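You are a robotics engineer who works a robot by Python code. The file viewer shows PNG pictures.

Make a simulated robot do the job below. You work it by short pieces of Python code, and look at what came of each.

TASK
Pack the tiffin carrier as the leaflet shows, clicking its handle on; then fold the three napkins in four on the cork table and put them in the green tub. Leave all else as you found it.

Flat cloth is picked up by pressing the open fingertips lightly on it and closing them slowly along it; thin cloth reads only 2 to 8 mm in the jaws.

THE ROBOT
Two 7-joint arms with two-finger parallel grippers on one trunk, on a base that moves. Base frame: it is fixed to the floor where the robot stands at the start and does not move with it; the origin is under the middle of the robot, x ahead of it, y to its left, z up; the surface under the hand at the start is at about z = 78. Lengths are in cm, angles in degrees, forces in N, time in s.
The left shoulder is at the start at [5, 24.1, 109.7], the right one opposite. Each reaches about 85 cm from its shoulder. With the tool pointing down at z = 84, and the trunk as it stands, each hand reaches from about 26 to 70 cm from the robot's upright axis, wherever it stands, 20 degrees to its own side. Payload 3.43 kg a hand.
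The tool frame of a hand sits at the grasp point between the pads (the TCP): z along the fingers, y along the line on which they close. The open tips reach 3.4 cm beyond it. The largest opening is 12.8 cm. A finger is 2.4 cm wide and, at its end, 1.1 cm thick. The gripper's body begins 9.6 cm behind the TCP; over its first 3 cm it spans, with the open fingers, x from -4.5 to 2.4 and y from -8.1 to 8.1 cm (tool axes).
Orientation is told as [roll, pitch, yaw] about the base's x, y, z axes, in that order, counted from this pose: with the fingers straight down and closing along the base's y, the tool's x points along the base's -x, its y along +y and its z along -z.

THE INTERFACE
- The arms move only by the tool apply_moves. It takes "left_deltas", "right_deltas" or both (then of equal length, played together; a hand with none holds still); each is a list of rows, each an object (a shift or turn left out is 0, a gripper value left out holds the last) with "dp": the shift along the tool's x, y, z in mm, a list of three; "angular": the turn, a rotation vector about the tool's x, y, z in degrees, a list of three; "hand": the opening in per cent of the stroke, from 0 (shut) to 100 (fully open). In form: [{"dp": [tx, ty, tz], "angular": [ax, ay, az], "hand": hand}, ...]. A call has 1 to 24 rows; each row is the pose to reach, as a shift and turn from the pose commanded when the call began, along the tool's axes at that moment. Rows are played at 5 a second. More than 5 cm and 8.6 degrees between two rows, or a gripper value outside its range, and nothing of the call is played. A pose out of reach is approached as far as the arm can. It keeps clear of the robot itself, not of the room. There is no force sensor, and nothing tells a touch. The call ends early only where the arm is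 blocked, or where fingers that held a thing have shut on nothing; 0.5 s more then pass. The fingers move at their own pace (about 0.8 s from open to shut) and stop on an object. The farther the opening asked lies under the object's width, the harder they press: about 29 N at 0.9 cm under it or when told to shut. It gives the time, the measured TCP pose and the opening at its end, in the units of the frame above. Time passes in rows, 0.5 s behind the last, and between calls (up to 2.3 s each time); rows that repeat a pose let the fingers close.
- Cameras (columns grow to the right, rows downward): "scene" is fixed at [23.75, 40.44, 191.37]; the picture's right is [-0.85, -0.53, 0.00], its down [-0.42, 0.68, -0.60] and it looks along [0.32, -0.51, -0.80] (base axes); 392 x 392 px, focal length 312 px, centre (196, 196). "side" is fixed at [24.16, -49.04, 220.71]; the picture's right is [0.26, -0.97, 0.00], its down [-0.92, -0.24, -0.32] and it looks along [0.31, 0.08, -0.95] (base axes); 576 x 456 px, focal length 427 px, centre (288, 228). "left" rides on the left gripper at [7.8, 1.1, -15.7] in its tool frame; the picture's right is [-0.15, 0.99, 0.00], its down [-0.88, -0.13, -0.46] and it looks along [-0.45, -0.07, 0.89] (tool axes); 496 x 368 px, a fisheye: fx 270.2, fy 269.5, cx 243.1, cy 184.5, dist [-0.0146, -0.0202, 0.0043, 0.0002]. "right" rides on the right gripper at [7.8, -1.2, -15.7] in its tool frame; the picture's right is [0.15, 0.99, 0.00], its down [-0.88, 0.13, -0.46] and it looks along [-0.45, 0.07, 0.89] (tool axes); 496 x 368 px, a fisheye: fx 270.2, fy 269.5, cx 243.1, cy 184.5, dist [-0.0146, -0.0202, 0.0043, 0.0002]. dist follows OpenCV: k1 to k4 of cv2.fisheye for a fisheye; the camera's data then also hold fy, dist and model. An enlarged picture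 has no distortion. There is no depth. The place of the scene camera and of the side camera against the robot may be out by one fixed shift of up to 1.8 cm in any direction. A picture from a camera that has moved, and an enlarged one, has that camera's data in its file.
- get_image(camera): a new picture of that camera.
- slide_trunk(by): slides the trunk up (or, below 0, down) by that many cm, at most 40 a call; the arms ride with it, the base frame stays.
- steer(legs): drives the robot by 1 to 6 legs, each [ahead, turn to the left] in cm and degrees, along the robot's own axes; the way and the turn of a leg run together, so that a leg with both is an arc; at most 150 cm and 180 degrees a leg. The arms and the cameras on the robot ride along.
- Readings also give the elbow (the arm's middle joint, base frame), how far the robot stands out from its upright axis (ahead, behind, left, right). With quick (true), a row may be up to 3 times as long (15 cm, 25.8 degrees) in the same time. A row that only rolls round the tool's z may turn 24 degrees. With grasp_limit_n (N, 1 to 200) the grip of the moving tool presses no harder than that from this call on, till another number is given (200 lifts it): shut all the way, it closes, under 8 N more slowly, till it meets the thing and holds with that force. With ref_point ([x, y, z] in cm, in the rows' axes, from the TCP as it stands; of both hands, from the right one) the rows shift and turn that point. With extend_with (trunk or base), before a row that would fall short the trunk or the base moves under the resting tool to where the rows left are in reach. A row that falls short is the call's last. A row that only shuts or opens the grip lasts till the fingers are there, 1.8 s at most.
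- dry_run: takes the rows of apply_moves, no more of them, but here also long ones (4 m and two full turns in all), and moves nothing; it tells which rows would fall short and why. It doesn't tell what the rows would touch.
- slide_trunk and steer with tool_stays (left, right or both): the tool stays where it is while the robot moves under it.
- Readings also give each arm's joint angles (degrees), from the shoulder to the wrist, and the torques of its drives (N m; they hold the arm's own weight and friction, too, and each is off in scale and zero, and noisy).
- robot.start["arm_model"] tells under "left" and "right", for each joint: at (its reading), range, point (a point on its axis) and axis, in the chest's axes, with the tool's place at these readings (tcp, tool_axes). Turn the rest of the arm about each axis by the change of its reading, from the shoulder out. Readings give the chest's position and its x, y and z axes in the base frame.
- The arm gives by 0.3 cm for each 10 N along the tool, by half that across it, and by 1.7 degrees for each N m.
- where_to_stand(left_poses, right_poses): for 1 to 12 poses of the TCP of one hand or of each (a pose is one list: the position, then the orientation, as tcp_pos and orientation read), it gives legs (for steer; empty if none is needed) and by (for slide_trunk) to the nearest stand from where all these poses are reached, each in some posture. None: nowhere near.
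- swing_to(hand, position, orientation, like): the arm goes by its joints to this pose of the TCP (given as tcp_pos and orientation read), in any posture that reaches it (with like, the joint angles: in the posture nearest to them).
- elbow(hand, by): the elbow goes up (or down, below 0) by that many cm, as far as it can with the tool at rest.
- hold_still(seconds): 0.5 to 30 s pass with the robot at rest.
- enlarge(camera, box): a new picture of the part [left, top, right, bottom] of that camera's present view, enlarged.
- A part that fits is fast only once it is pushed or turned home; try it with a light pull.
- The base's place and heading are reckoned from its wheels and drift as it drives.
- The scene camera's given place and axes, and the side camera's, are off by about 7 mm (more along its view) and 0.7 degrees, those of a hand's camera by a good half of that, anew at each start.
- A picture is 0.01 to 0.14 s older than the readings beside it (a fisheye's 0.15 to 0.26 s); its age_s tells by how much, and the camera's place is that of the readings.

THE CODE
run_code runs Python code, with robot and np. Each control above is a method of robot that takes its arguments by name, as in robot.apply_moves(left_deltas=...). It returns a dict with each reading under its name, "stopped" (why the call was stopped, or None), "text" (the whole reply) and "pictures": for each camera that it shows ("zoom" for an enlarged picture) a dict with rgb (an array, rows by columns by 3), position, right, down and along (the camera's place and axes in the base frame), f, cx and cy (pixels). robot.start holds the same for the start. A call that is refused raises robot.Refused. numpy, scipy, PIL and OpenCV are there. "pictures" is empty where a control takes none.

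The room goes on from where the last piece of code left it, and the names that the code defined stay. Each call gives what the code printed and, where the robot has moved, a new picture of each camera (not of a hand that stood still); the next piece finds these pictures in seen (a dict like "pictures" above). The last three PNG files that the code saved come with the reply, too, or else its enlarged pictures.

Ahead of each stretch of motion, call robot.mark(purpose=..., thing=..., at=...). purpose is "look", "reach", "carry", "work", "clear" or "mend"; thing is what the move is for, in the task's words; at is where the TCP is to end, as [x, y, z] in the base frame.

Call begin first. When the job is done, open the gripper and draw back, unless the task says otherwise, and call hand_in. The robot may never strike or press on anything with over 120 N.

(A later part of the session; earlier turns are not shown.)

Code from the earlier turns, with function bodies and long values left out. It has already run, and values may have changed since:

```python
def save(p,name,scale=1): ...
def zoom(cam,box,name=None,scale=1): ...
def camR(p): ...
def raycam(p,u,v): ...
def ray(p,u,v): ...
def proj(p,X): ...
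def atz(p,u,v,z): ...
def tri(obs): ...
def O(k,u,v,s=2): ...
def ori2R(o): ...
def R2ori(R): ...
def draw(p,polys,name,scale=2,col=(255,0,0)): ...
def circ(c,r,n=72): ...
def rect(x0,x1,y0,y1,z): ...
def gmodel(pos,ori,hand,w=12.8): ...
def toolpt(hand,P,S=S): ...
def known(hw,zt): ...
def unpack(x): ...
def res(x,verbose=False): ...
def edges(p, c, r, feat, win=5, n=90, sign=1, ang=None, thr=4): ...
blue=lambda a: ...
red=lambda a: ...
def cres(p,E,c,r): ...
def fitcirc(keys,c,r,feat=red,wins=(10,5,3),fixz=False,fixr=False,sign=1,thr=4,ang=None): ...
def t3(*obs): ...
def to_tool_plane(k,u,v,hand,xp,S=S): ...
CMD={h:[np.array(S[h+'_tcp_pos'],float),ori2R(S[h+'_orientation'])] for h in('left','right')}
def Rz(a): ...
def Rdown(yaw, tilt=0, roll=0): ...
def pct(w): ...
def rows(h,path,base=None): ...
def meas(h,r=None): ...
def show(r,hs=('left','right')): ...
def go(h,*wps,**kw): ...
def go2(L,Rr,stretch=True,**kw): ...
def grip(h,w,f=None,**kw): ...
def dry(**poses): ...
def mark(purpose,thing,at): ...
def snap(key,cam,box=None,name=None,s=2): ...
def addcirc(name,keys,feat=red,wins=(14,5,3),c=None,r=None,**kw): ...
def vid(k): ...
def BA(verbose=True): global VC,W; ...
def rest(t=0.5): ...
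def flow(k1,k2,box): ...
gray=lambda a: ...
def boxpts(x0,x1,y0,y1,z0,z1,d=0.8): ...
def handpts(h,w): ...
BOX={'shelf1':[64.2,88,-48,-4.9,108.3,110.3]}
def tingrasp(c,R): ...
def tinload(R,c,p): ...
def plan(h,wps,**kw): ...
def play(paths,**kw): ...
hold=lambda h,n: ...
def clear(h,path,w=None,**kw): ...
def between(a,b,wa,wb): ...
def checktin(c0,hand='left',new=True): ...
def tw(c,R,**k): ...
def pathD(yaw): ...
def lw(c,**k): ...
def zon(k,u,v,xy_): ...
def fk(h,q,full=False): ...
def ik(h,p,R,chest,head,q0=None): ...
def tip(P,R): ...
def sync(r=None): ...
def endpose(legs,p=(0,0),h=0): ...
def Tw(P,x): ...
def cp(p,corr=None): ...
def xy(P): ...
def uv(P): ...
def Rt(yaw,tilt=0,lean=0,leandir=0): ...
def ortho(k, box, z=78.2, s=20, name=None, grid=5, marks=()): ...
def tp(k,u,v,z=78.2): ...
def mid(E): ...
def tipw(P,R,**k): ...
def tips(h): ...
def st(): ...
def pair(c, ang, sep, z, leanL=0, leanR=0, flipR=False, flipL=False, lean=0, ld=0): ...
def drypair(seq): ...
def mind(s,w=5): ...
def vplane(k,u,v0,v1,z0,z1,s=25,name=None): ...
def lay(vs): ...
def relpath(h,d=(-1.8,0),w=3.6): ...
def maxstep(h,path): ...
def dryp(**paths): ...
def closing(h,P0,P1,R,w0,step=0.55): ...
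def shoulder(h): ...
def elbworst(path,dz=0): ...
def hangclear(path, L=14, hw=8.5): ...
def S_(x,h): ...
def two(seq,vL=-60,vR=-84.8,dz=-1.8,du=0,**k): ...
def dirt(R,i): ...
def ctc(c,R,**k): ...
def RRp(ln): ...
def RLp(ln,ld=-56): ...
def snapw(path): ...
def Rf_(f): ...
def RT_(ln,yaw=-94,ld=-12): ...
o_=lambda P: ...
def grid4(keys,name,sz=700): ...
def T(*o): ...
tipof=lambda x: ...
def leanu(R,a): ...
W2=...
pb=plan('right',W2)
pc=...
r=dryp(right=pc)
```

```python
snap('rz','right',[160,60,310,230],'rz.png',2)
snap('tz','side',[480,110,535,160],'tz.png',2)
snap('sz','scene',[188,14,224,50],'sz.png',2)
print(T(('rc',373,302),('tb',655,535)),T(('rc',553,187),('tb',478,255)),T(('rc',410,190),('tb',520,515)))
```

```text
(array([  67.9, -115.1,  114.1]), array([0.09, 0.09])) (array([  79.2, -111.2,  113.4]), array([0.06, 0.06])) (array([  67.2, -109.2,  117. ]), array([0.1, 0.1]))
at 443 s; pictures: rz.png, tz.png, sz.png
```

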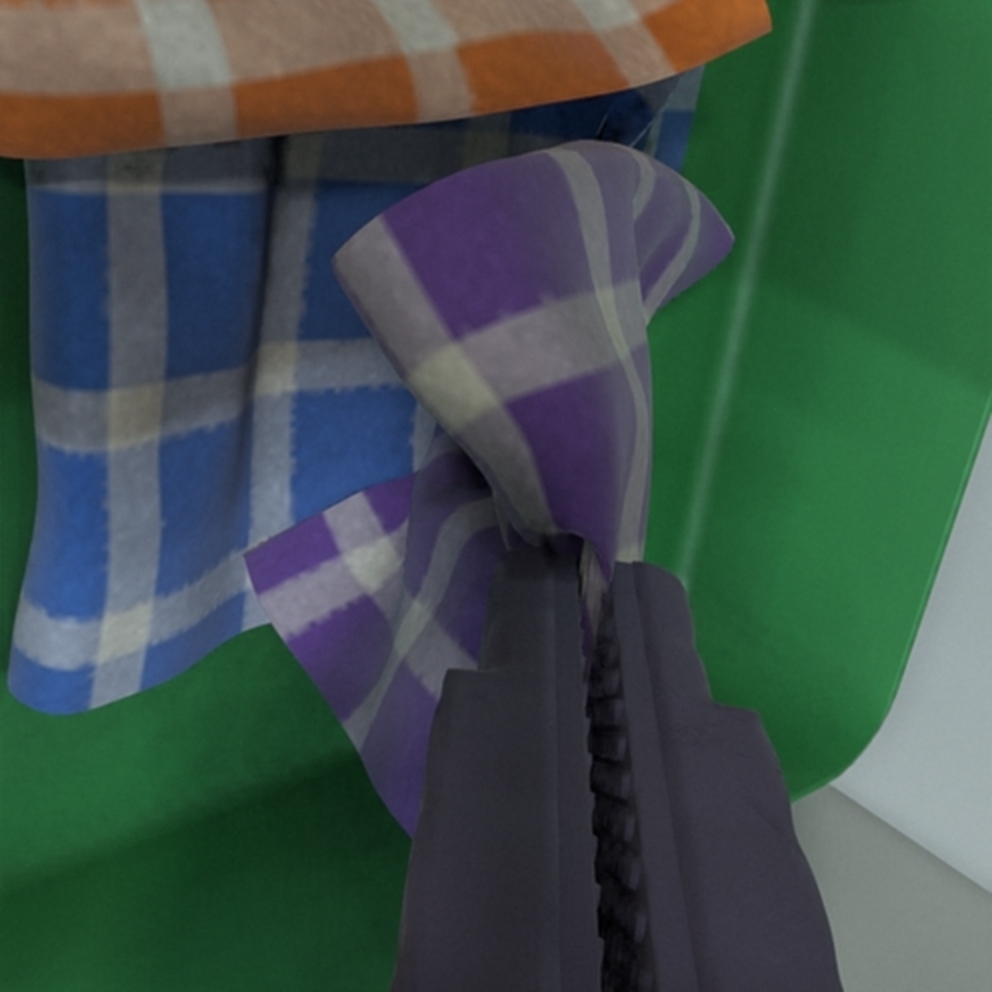

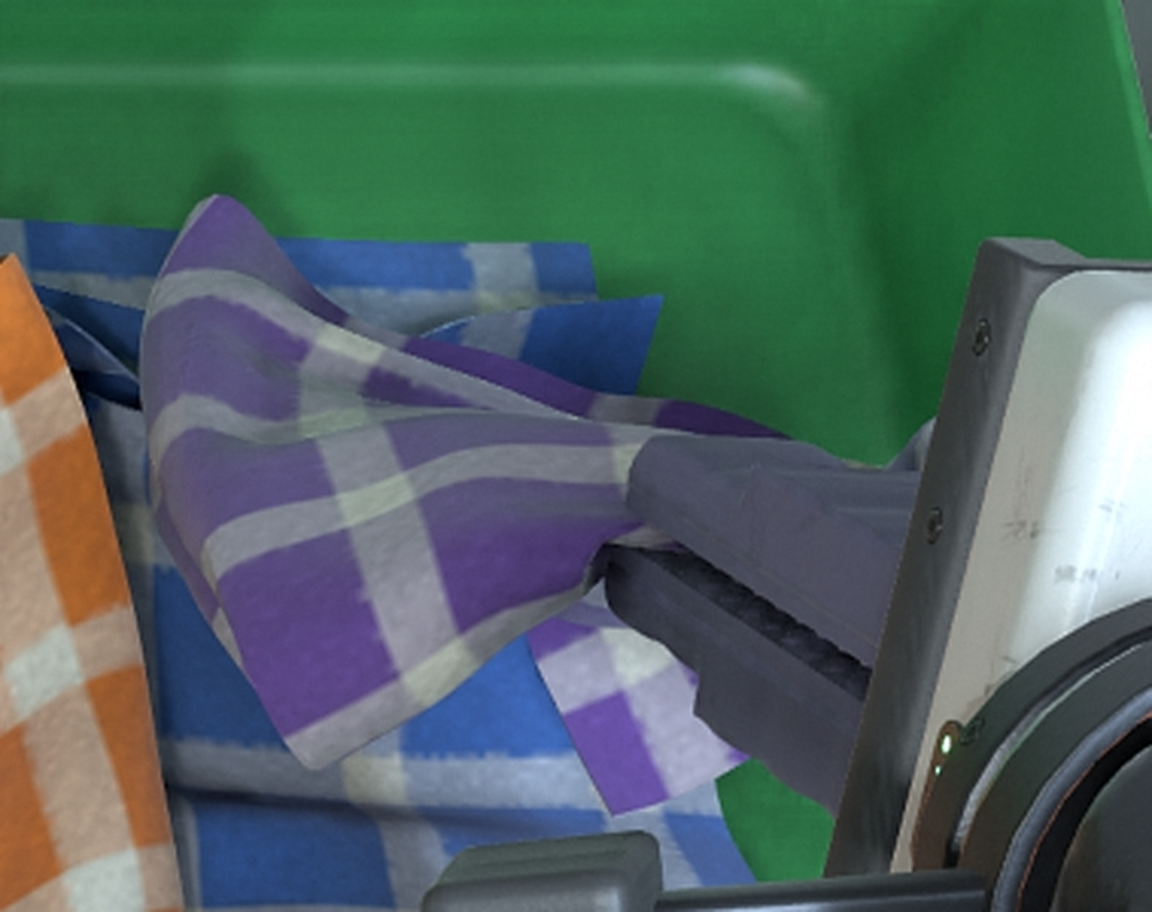

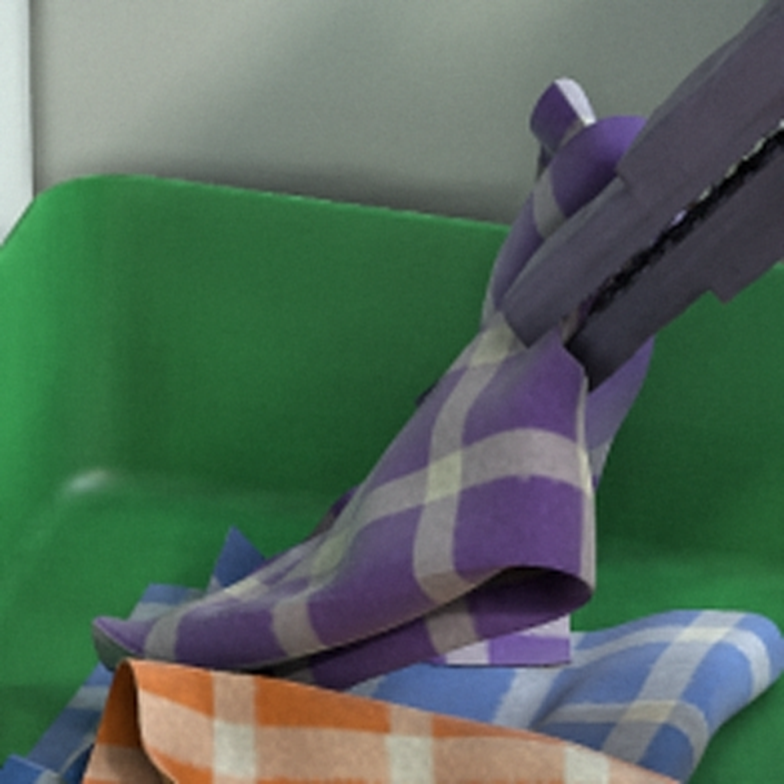

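```python
print('corner',T(('rz',246,555),('tz',617,813),('sz',570,663)))
print('x11',T(('rz',372,565),('tz',635,655)))
print('x12',T(('rz',412,625),('sz',575,655)))
for p in [(565,80),(595,122),(535,120)]: print('top',p,T(('sz',)+p,('tz',932,422)))
print('hem',T(('tz',625,397),('sz',345,495)),T(('tz',625,397),('sz',425,395)),T(('tz',785,437),('sz',425,395)))
for z in (116,118,120,122,124): print(z,tp('sz',565,80,z).round(1),tp('sz',610,118,z).round(1),tp('sz',650,345,z).round(1))
print('blue corner',T(('tz',662,295),('sz',232,527)))
print(BOX)
print(dirt(CMD['right'][1],0),dirt(CMD['right'][1],1),dirt(CMD['right'][1],2))
```

```text
corner (array([  69.9, -117.2,  110.8]), array([0.19, 0.12, 0.07]))
x11 (array([  70.9, -116.2,  113.6]), array([0.1, 0.1]))
x12 (array([  70.9, -117.6,  112.2]), array([1.78, 1.78]))
top (565, 80) (array([  69.4, -115. ,  124. ]), array([0.64, 0.64]))
top (595, 122) (array([  69.2, -115.2,  123.4]), array([0.14, 0.14]))
top (535, 120) (array([  70.2, -115.8,  122.7]), array([0.66, 0.66]))
hem (array([  75.1, -116.4,  114.2]), array([0.02, 0.02])) (array([  72.7, -114.2,  117.8]), array([0.11, 0.11])) (array([  73.5, -117.7,  116. ]), array([0.13, 0.13]))
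116 [  74.7 -133.8  116. ] [  73.1 -132.2  116. ] [  69.4 -121.5  116. ]
118 [  73.5 -129.3  118. ] [  72.  -127.7  118. ] [  68.4 -117.3  118. ]
120 [  72.4 -124.7  120. ] [  70.9 -123.2  120. ] [  67.4 -113.1  120. ]
122 [  71.3 -120.2  122. ] [  69.9 -118.7  122. ] [  66.4 -108.9  122. ]
124 [  70.1 -115.7  124. ] [  68.8 -114.2  124. ] [  65.4 -104.7  124. ]
blue corner (array([  78.4, -118.7,  111.9]), array([0.02, 0.02]))
{'shelf1': [64.2, 88, -50, -4.9, 108.3, 110.3], 'shelf2': [57.2, 88, -126, -50.8, 108.3, 110], 'basket': [57.5, 86, -91.5, -52, 110, 119.4], 'wallR': [-100, 100, -140, -126.3, 0, 250], 'back': [85, 100, -130, 0, 0, 250], 'tubF': [57.9, 58.9, -123.5, -92, 110, 117.7], 'tubB': [83.5, 84.8, -123.5, -92, 110, 117.7], 'tubL': [58, 84.8, -92.9, -91.7, 110, 117.7], 'tubR': [58, 84.8, -124, -122.8, 110, 117.7]}
[ 0.11  0.99 -0.1 ] [ 0.73 -0.01  0.69] [ 0.68 -0.14 -0.72]
at 443 s; pictures: none, as the robot has not moved
```

```python
def RQ(yaw,ln,ld=-12): return Rt(yaw,0,ln,ld)
W4=[tipw([71.5,-113.8,124],RQ(-94,45),v=2.2),tipw([70,-112.5,132],RQ(-94,45),v=3),tipw([60,-109,134.5],RQ(-110,36),v=3.4),tipw([49,-106,131],RQ(-160,24),v=3.2),tipw([45.5,-106,126],RQ(-220,19),v=3),tipw([45.5,-108,123],RQ(-268,18,-8),v=3)]
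p4=plan('right',W4)
W5=[tipw([52,-112,122.6],RQ(-270,20,-6),v=2.2),tipw([57,-113,122.3],RQ(-270,22,-4),v=1.8),tipw([61.5,-113,121.2],RQ(-270,24,-4),v=1.8),tipw([66,-113,118.8],RQ(-270,27,-4),v=1.8),tipw([71,-113,117],RQ(-270,31,-4),v=1.8),tipw([75.5,-113,115.6],RQ(-270,35,-4),v=1.6)]
p5=plan('right',W5,start=S_(p4[-1],'right'))
for p in (p4,p5):
    print(len(p)); clear('right',p); elbworst(p); hangclear(p,L=14)
maxstep('right',p4+p5)
r=dryp(right=p4+p5)
print(dirt(p5[-1][1],0),dirt(p5[-1][1],1),dirt(p5[-1][1],2))
```

```text
30
right 30 {'shelf2': (9.9, 0), 'wallR': (8.8, 29), 'tubF': (7.7, 0), 'tubR': (7.9, 0)}
reach/elbow worst v [(52, -117), (53, -116), (54, -115), (55, -114), (56, -113), (56, -112), (55, -113), (54, -113), (54, -113), (53, -114), (52, -114), (51, -114), (51, -115), (50, -115), (49, -116), (49, -116), (48, -116), (48, -117), (47, -117), (47, -117), (46, -118), (46, -118), (45, -118), (45, -118), (45, -119), (45, -119), (45, -119), (45, -119), (44, -120), (44, -120)]
cloth {'shelf2': (0.0, 0), 'basket': (8.4, 10), 'wallR': (3.5, 0), 'tubF': (0.0, 13), 'tubB': (9.4, 2), 'tubL': (7.1, 11), 'tubR': (0.0, 0)}
19
right 19 {'shelf2': (4.9, 18), 'wallR': (3.5, 7), 'back': (8.6, 18), 'tubF': (3.3, 8), 'tubB': (7.1, 18), 'tubR': (8.6, 18)}
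reach/elbow worst v [(45, -120), (46, -119), (48, -119), (49, -119), (50, -118), (51, -118), (52, -117), (53, -117), (54, -116), (54, -116), (55, -115), (55, -115), (56, -114), (56, -114), (57, -113), (57, -113), (58, -112), (58, -111), (58, -111)]
cloth {'shelf2': (0.0, 5), 'wallR': (4.8, 18), 'back': (7.4, 18), 'tubF': (0.0, 8), 'tubB': (5.9, 18), 'tubR': (1.3, 18)}
right max step cm/deg/offaxis [3.3 7.8 2.8]
every row is in reach
[-0.01 -1.    0.04] [-0.82 -0.01 -0.57] [ 0.57 -0.04 -0.82]
at 443 s; pictures: scene, side
```

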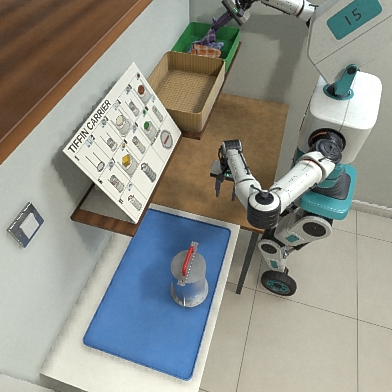

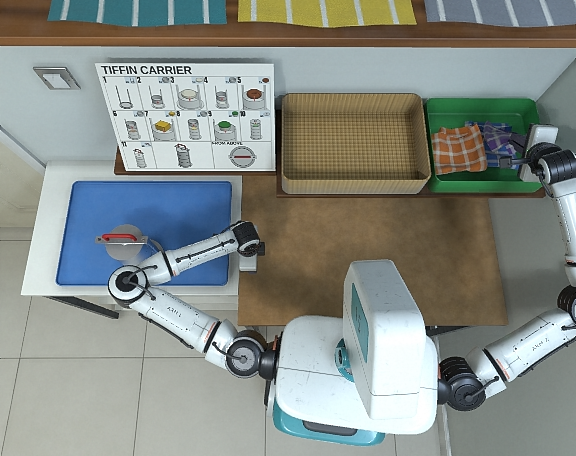

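```python
W4=[tipw([71.5,-113.8,124],RQ(-94,45),v=2.2),tipw([70,-112,132.5],RQ(-94,45),v=3),tipw([60,-108,135],RQ(-106,37),v=3.4),tipw([49,-104,133.5],RQ(-150,26),v=3.2),tipw([45,-104,128],RQ(-212,20),v=3),tipw([45.5,-106,123.5],RQ(-270,18,-8),v=3)]
p4=plan('right',W4); clear('right',p4); elbworst(p4); hangclear(p4[7:],L=14); maxstep('right',p4)
r=dryp(right=p4); assert 'every' in r['text']
mark('mend','purple napkin',p4[-1][0])
play({'right':p4}); st()
snap('rc','right',None,'rc.png',2)
snap('tb','side',[420,90,560,260],'tb.png',2)
snap('sz','scene',[200,10,290,100],'sz.png',2);
```

```text
right 31 {'shelf2': (9.9, 0), 'wallR': (9.8, 0), 'tubF': (7.7, 0), 'tubR': (7.9, 0)}
reach/elbow worst v [(52, -117), (53, -116), (54, -115), (55, -114), (56, -113), (56, -112), (55, -112), (54, -113), (54, -113), (53, -113), (52, -113), (52, -114), (51, -114), (50, -114), (50, -115), (49, -115), (49, -115), (48, -116), (48, -116), (47, -116), (47, -117), (46, -117), (46, -117), (45, -118), (45, -118), (45, -118), (45, -118), (44, -119), (44, -119), (44, -119), (44, -119)]
cloth {'shelf2': (5.6, 15), 'basket': (6.3, 5), 'wallR': (8.6, 0), 'tubF': (1.3, 8), 'tubL': (5.5, 5), 'tubR': (5.7, 0)}
right max step cm/deg/offaxis [3.3 7.8 2.5]
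every row is in reach
t 450.3 stopped: None chest [23.21, -63.47, 118.14]
right [69.33, -90.68, 126.67] [-17.7, 2.6, 104.5] w 0.3 err [ 0.01 -0.01 -0.06] [-0.2  0.1  0. ] 
   q [152.3, 56.3, -112.4, 95.5, -65.2, 103.4, 119.6] tq [7.77, -6.94, 4.81, -2.9, -0.29, -0.19, -0.07] elb [43.7, -110.1, 134.4]
left tip [ 44.   -43.02  87.95] err [ 0.   -0.02 -0.05] w 5.4 elb [ 30. -17. 121.] q [ 107   72 -116  131   88  -79  -25] tq [7.81, -1.8, 6.04, -0.73]
right tip [  45.5  -106.02  123.43] err [ 0.01 -0.01 -0.06] w 0.3 elb [  15. -118.  134.] q [ 152   56 -112   96  -65  103  120] tq [7.77, -6.94, 4.81, -2.9]
t 450.3 chest [  6.87 -67.74 118.14]
at 452 s; pictures: scene, right, side, rc.png, tb.png, sz.png
```

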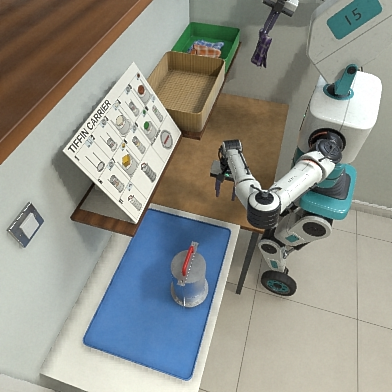

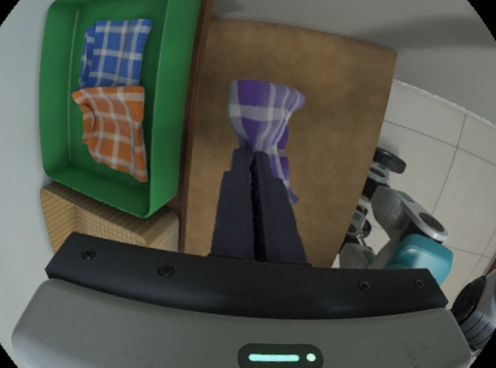

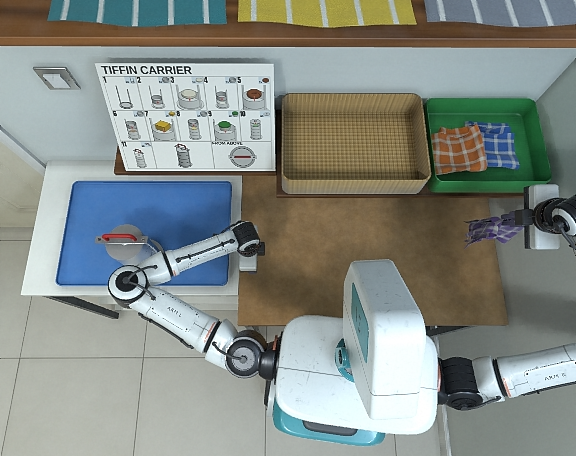

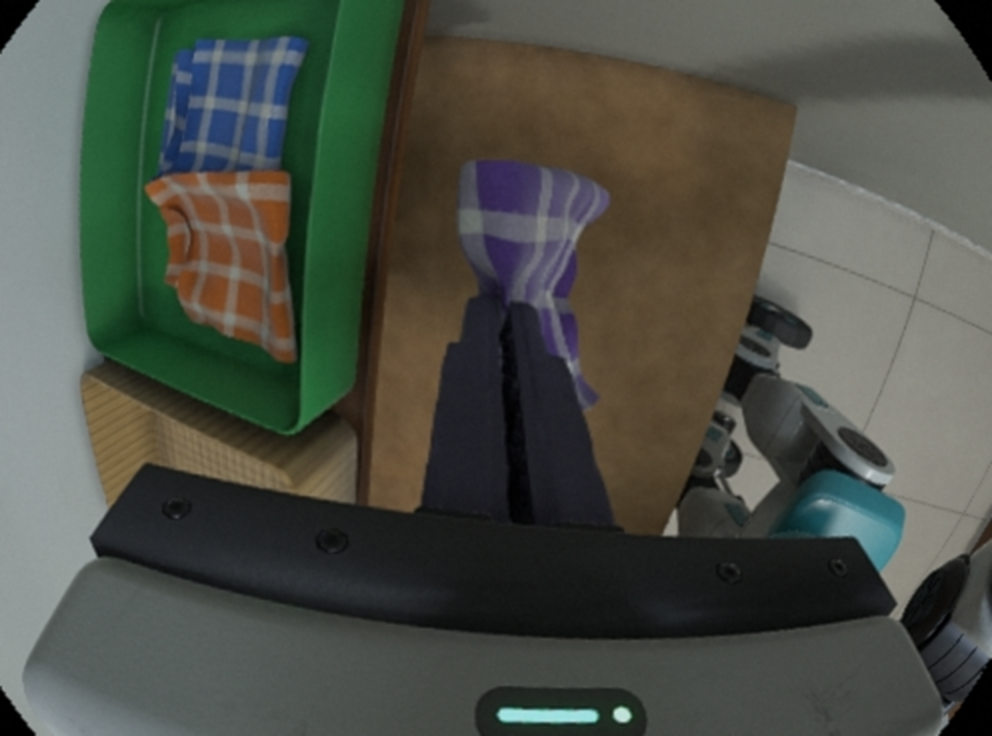

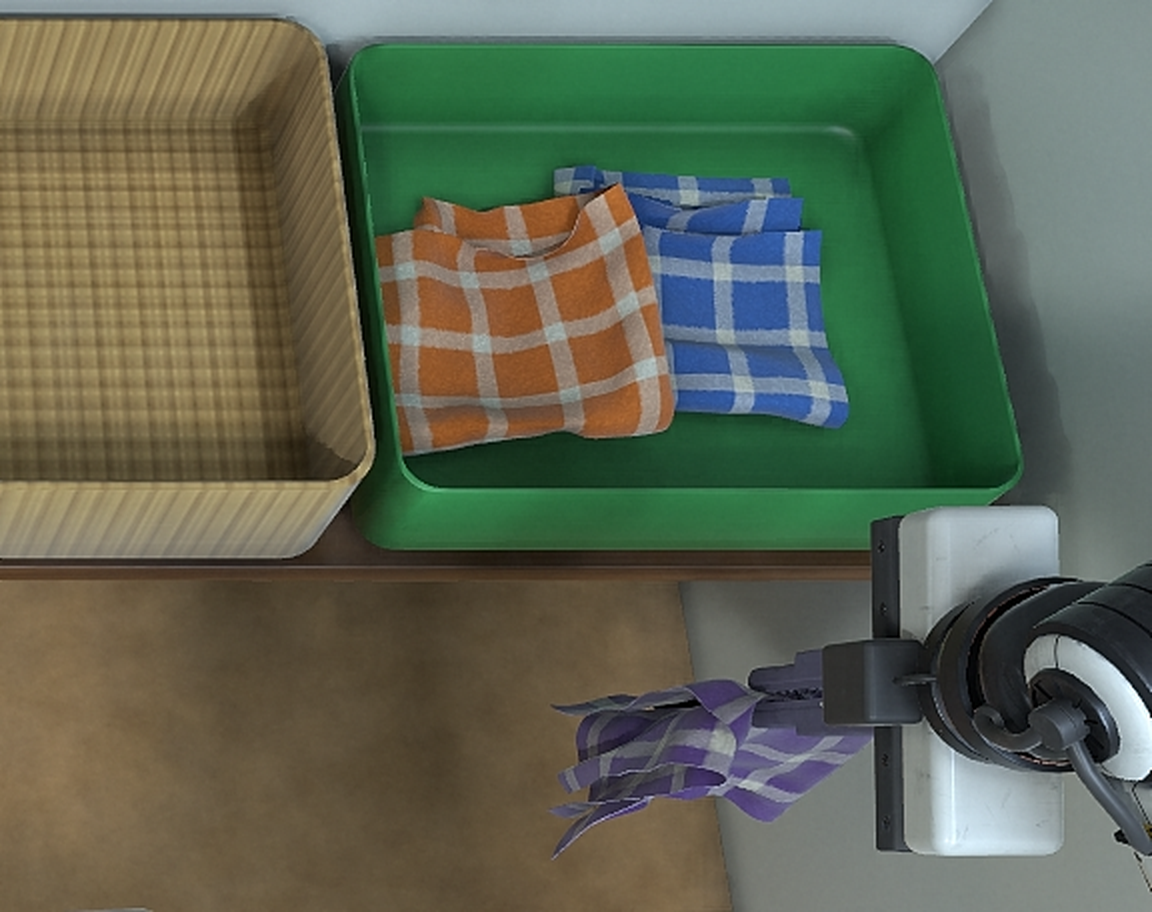

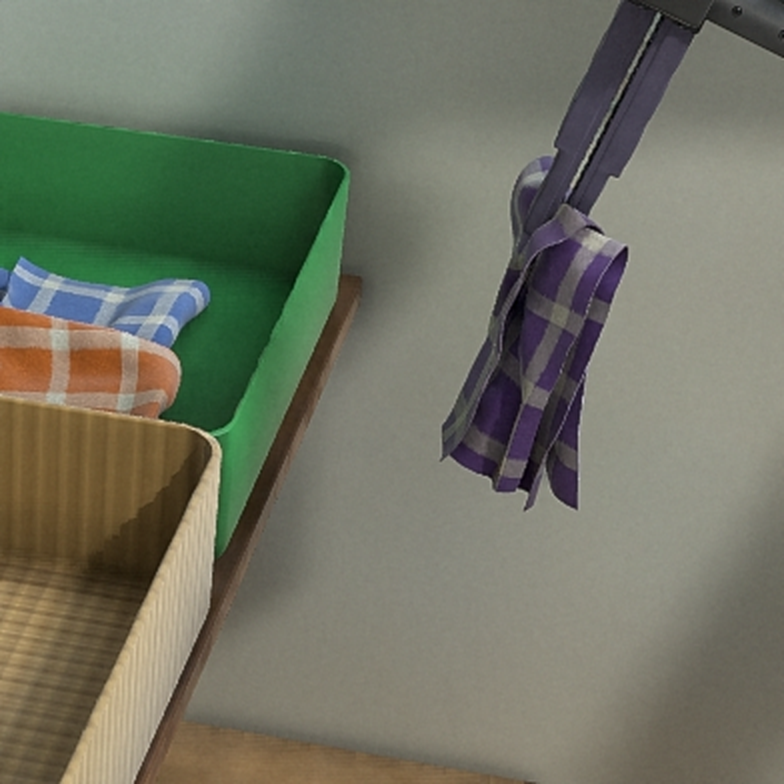

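```python
for a,b in [((552,707),(442,460)),((553,858),(578,510)),((551,810),(528,510)),((560,775),(497,490))]: print(T(('tb',)+a,('sz',)+b))
print('closed corner',T(('tb',768,820),('rc',607,197)),'wing',T(('rc',468,162),('sz',535,162)),'crease ends',T(('tb',730,680),('sz',568,207)),T(('tb',725,775),('sz',627,250)))
snap('tz','side',[458,205,528,255],'tz.png',2); snap('s2','scene',[246,24,278,72],'s2.png',2);
```

```text
(array([ 48.3, -99.9, 114. ]), array([0.04, 0.04]))
(array([ 41. , -99.5, 112.7]), array([0.01, 0.01]))
(array([  43.6, -100. ,  112. ]), array([0.03, 0.03]))
(array([  45.3, -100.5,  112.5]), array([0.05, 0.05]))
closed corner (array([  43.4, -110.9,  111.3]), array([0.05, 0.05])) wing (array([  47.4, -111.9,  123.8]), array([0.18, 0.18])) crease ends (array([  44.6, -102.1,  126.5]), array([0.32, 0.32])) (array([  41.2, -102.2,  124.7]), array([0.03, 0.03]))
at 452 s; pictures: tz.png, s2.png
```

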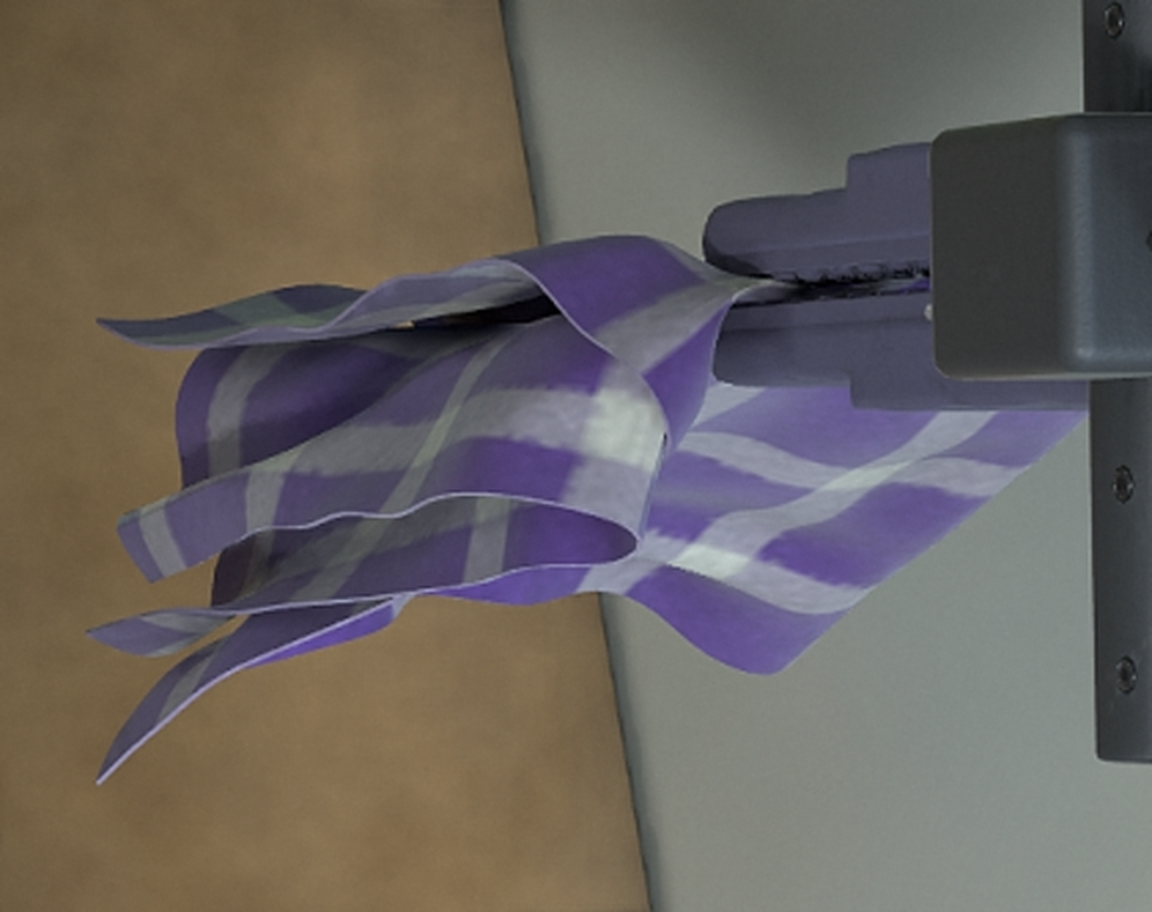

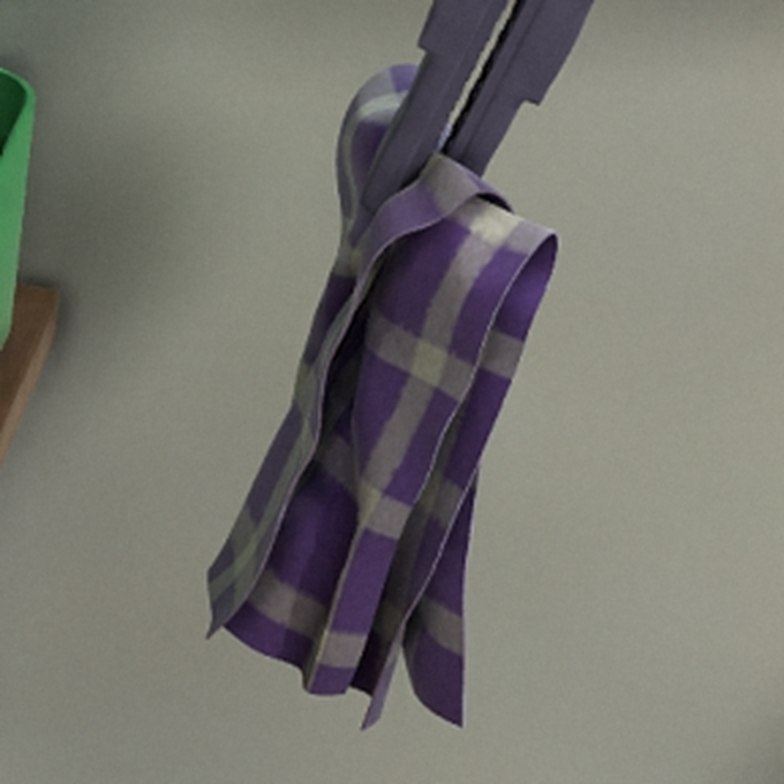

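```python
W5=[tipw([51,-111,122.6],RQ(-270,20,-8),v=2.2),tipw([56.5,-112.6,122.0],RQ(-270,22,-7),v=1.8),tipw([61.5,-112.7,121.0],RQ(-270,24,-7),v=1.7),tipw([66,-112.7,118.9],RQ(-270,27,-6),v=1.7),tipw([70.5,-112.7,117.3],RQ(-270,30,-6),v=1.6),tipw([74.0,-112.7,116.4],RQ(-270,33,-5),v=1.5)]
p5=plan('right',W5); clear('right',p5); elbworst(p5); maxstep('right',p5)
r=dryp(right=p5); assert 'every' in r['text']
mark('carry','purple napkin',p5[-1][0])
play({'right':p5}); st()
snap('rc','right',None,'rc.png',2)
snap('tb','side',[440,90,560,200],'tb.png',2)
snap('sz','scene',[182,15,237,70],'sz.png',2);
```

```text
right 20 {'shelf2': (5.7, 19), 'wallR': (4.2, 19), 'back': (10.1, 19), 'tubF': (3.1, 9), 'tubB': (8.6, 19), 'tubR': (8.9, 19)}
reach/elbow worst v [(45, -119), (46, -119), (47, -119), (48, -119), (49, -119), (50, -118), (51, -118), (52, -117), (53, -117), (53, -116), (54, -116), (54, -115), (55, -115), (55, -114), (56, -114), (56, -113), (57, -113), (57, -112), (58, -111), (58, -111)]
right max step cm/deg/offaxis [2.1 1.2 1.2]
every row is in reach
t 456.0 stopped: None chest [23.21, -63.49, 118.09]
right [97.81, -90.11, 119.26] [-32.9, 2.6, 104.1] w 0.3 err [ 0.01 -0.08  0.01] [0.1 0.  0. ] 
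   q [120.0, 32.4, -112.7, 43.6, -72.1, 71.4, 91.4] tq [16.26, -2.85, 4.43, -2.04, -0.12, -0.8, 0.05] elb [56.9, -98.6, 131.0]
left tip [ 44.   -43.03  87.96] err [ 0.   -0.03 -0.04] w 5.4 elb [ 30. -17. 120.] q [ 107   72 -116  131   88  -80  -25] tq [7.54, -1.68, 5.96, -0.75]
right tip [  73.99 -112.77  116.41] err [ 0.01 -0.08  0.01] w 0.3 elb [  30. -110.  131.] q [ 120   32 -113   44  -72   71   91] tq [16.26, -2.85, 4.43, -2.04]
t 456.0 chest [  6.86 -67.76 118.09]
at 456 s; pictures: scene, right, side, rc.png, tb.png, sz.png
```

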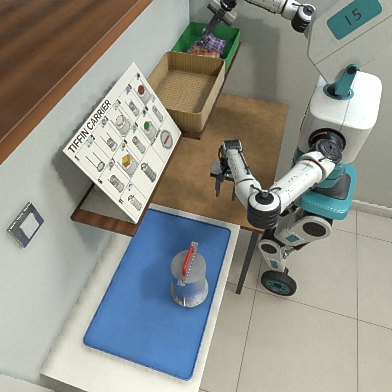

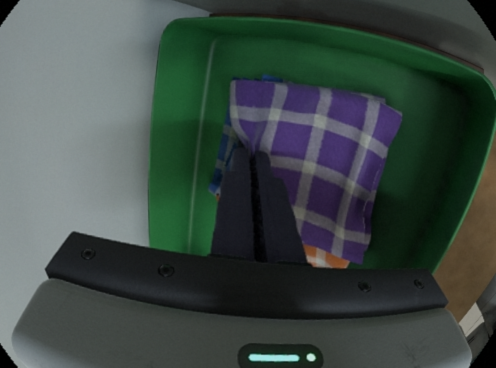

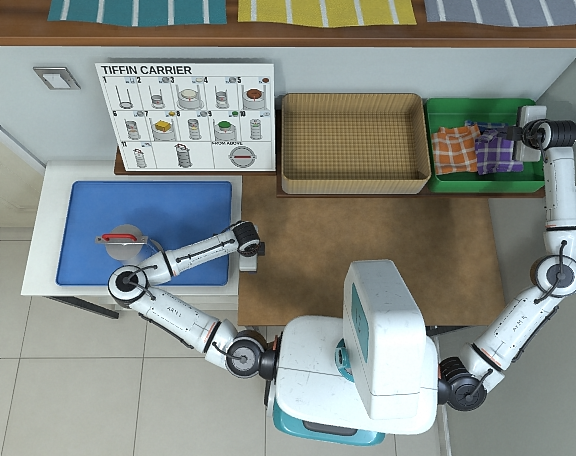

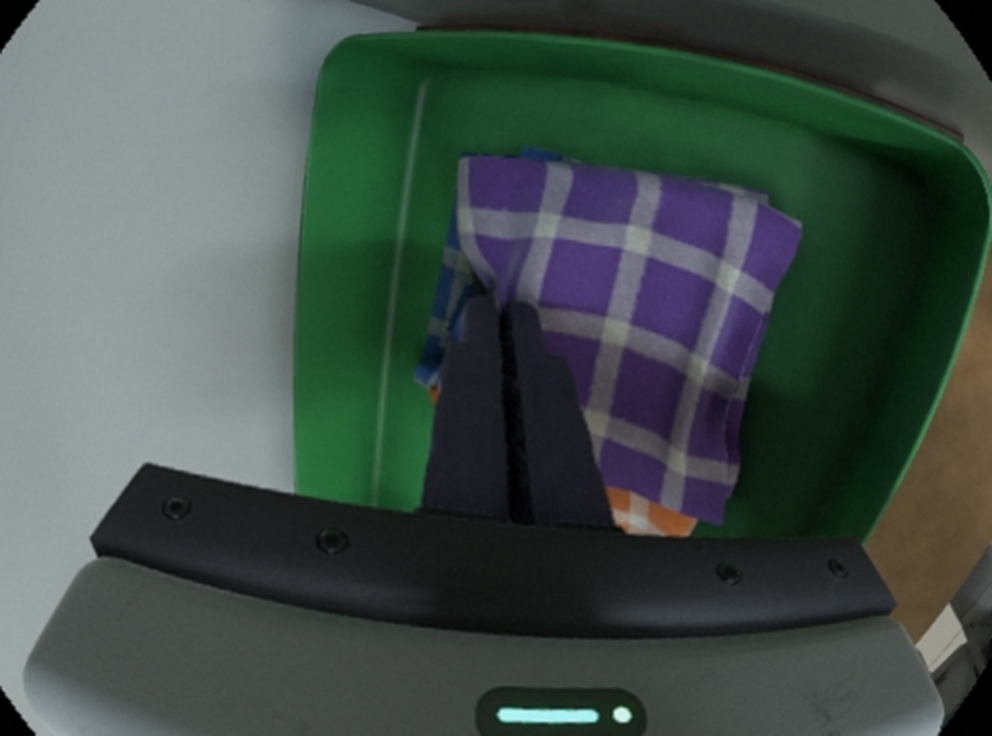

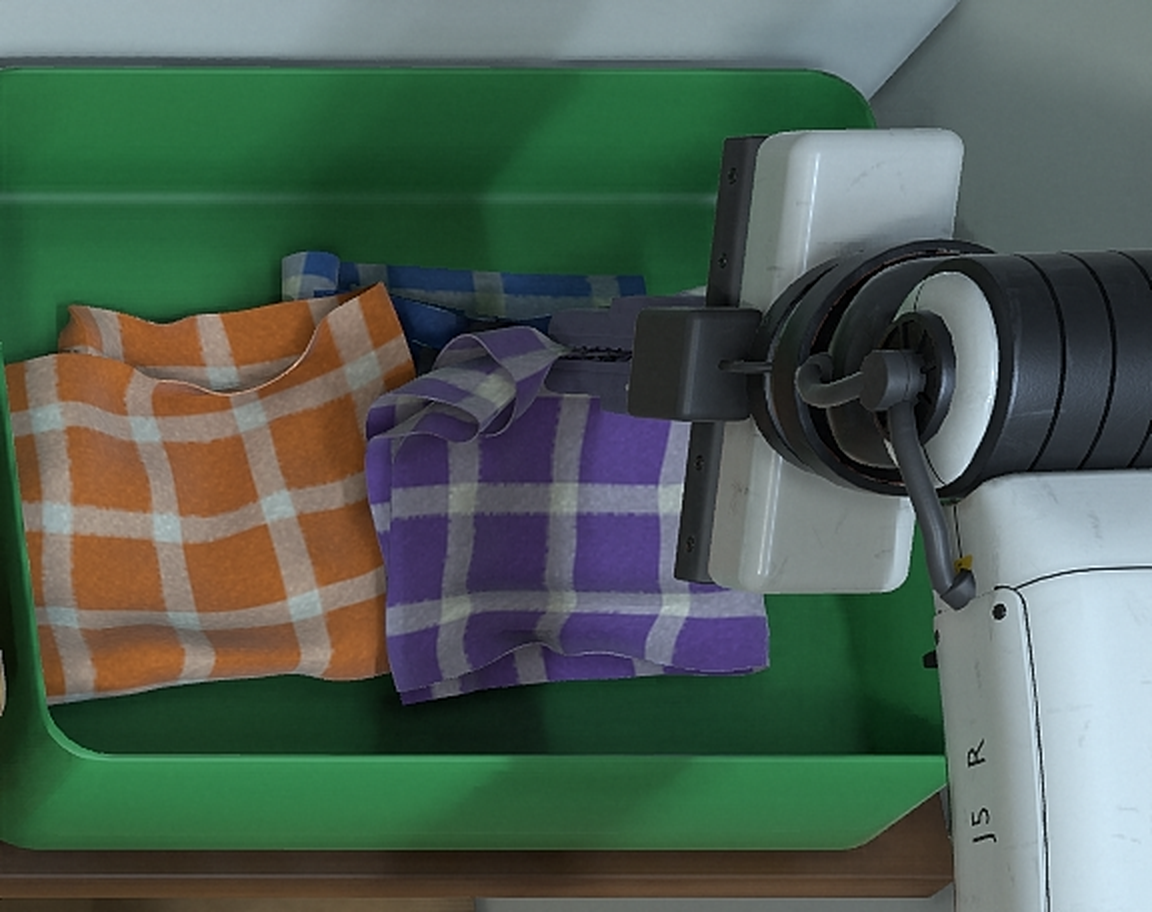

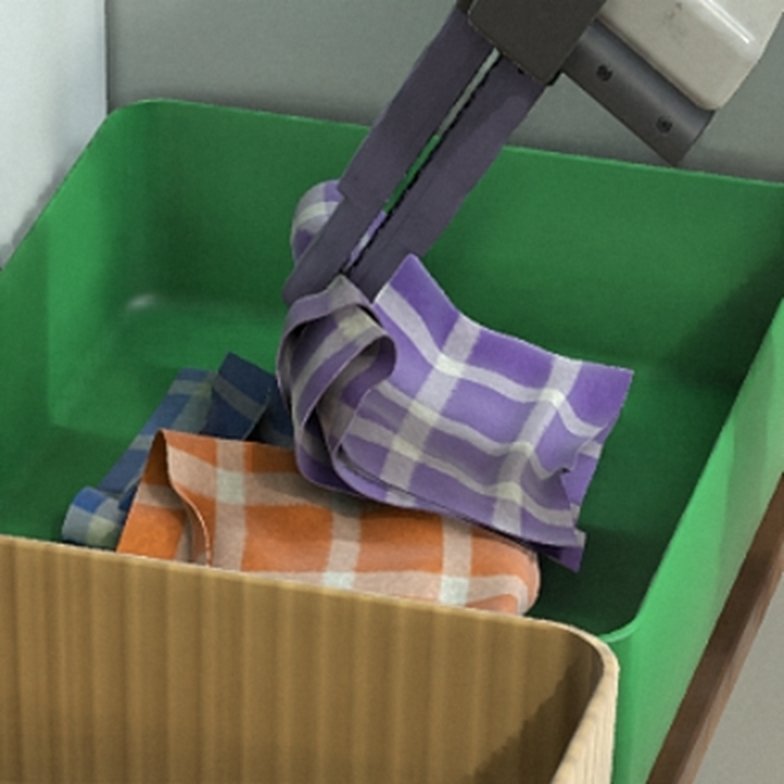

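```python
RR=RQ(-278,33,-6)
P=np.array([75.2,-112.7,115.6]); yv=dirt(RR,1)
pa=plan('right',[tipw(P,RR,v=1.0)])
def op(w,d=(0,0,0)): return (tipw(P-yv*(w-0.3)/2+np.array(d),RR)['p'],RR,pct(w))
pb=[(pa[-1][0],RR,pct(1.5)),(op(0.9)[0],RR,pct(2.4)),(op(2.0)[0],RR,pct(3.3)),(op(3.0)[0],RR,pct(3.6)),op(3.6,(0.5,0,0))]
pc=plan('right',[dict(p=op(3.6,(2.2,0,0.1))[0],R=RR,v=1.2),dict(p=op(3.6,(2.2,0.5,2.5))[0],R=RR,v=1.8),tipw([74,-111,124],RQ(-278,33,-8),v=2.6)],start=pb[-1])
p=pa+pb+pc; print(len(p),[tipof(x).round(1).tolist() for x in p])
clear('right',p); elbworst(p); r=dryp(right=p)
```

```text
15 [[74.4, -112.7, 116.1], [75.0, -112.7, 115.7], [75.2, -112.7, 115.6], [75.2, -112.7, 115.6], [75.4, -112.7, 115.8], [75.9, -112.8, 116.1], [76.3, -112.9, 116.3], [77.1, -112.9, 116.5], [77.7, -112.9, 116.5], [78.6, -112.8, 117.0], [78.6, -112.5, 118.5], [77.5, -112.0, 120.3], [75.8, -111.5, 122.2], [74.4, -111.1, 123.5], [74.0, -111.0, 124.0]]
right 15 {'shelf2': (4.5, 4), 'wallR': (3.8, 7), 'back': (3.8, 10), 'tubF': (6.2, 2), 'tubB': (2.5, 9), 'tubR': (8.4, 8)}
reach/elbow worst v [(58, -111), (59, -110), (59, -110), (59, -110), (59, -110), (60, -109), (60, -108), (61, -106), (61, -103), (62, -102), (63, -102), (62, -101), (61, -101), (61, -105), (61, -105)]
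right hand would fall short: row 10, 11, 12 (row 10: joint 4 at its end (1 is at the shoulder); short by 1.3 cm and 0.0 degrees; another posture of the arm reaches the last pose; with extend_with the robot looks for a place from which the rows are in reach)
at 456 s; pictures: scene, side
```

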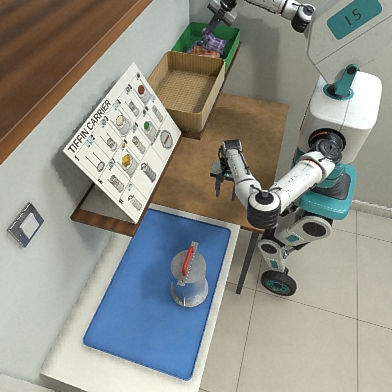

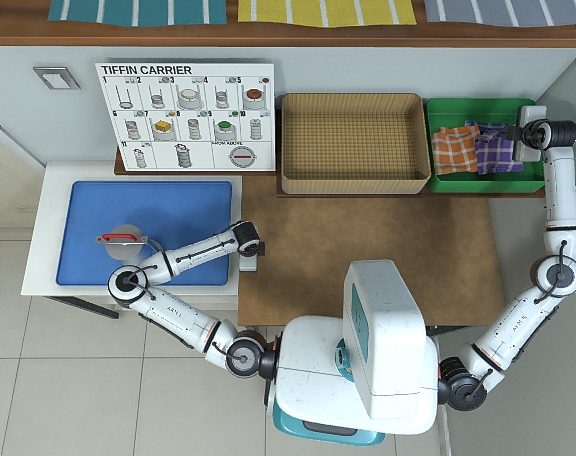

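```python
RR=RQ(-277,35,-7)
P=np.array([74.6,-112.5,115.7]); yv=dirt(RR,1)
pa=plan('right',[tipw(P,RR,v=1.0)])
pb=[(pa[-1][0],RR,pct(1.5)),(op(0.9)[0],RR,pct(2.4)),(op(2.0)[0],RR,pct(3.3)),(op(3.0)[0],RR,pct(3.6)),op(3.6,(0.4,0,0))]
Q=P-yv*1.65
pc=plan('right',[tipw(Q+[2.0,0,0.3],RQ(-277,41,-7),v=1.2),tipw(Q+[2.0,0.5,3.2],RQ(-277,45,-7),v=1.8),tipw([74,-111,125],RQ(-277,45,-8),v=2.6)],start=pb[-1])
p=pa+pb+pc; print(len(p),[tipof(x).round(1).tolist() for x in p])
clear('right',p); elbworst(p); r=dryp(right=p)
```

```text
15 [[74.2, -112.6, 116.2], [74.5, -112.5, 115.8], [74.6, -112.5, 115.7], [74.6, -112.5, 115.7], [74.8, -112.5, 115.9], [75.3, -112.6, 116.2], [75.7, -112.6, 116.5], [76.3, -112.7, 116.6], [77.0, -112.7, 116.8], [77.8, -112.5, 117.7], [77.8, -112.2, 119.3], [76.9, -111.9, 121.2], [75.5, -111.4, 123.1], [74.4, -111.1, 124.5], [74.0, -111.0, 125.0]]
right 15 {'shelf2': (4.6, 4), 'wallR': (4.3, 0), 'back': (4.9, 9), 'tubF': (5.5, 2), 'tubB': (3.9, 9), 'tubR': (8.7, 7)}
reach/elbow worst v [(58, -112), (57, -112), (57, -112), (57, -112), (58, -112), (58, -111), (59, -110), (59, -109), (59, -110), (58, -111), (57, -112), (57, -112), (56, -113), (56, -113), (56, -113)]
every row is in reach
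at 456 s; pictures: scene, side
```

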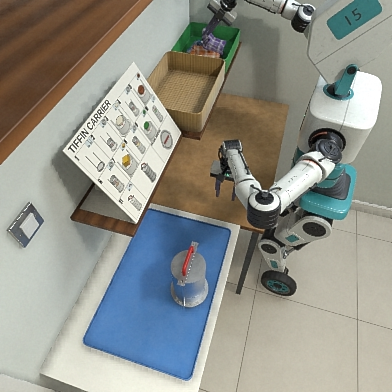

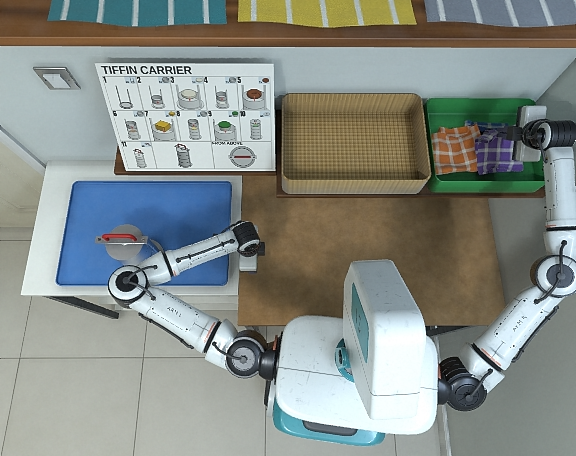

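```python
mark('clear','purple napkin',p[-1][0])
play({'right':p}); st()
snap('rc','right',None,'rc.png',2)
snap('tb','side',[425,90,555,200],'tb.png',2)
snap('sz','scene',[178,15,238,75],'sz.png',2);
```

```text
t 459.9 stopped: None chest [23.21, -63.48, 118.09]
right [96.79, -88.4, 127.41] [-44.9, 0.6, 97.3] w 3.61 err [-0.01 -0.04  0.01] [ 0.1  0.1 -0.3] 
   q [129.2, 36.2, -113.3, 56.6, -79.0, 65.5, 108.6] tq [15.05, -3.68, 5.58, -2.36, -0.28, -0.76, -0.06] elb [53.9, -100.8, 134.0]
left tip [ 44.   -43.02  87.96] err [ 0.   -0.02 -0.04] w 5.4 elb [ 30. -17. 120.] q [ 107   72 -116  131   88  -80  -25] tq [7.94, -1.66, 5.94, -0.65]
right tip [  73.97 -111.04  125.  ] err [-0.01 -0.04  0.01] w 3.61 elb [  27. -112.  134.] q [ 129   36 -113   57  -79   66  109] tq [15.05, -3.68, 5.58, -2.36]
t 459.9 chest [  6.86 -67.75 118.09]
at 460 s; pictures: scene, right, side, rc.png, tb.png, sz.png
```

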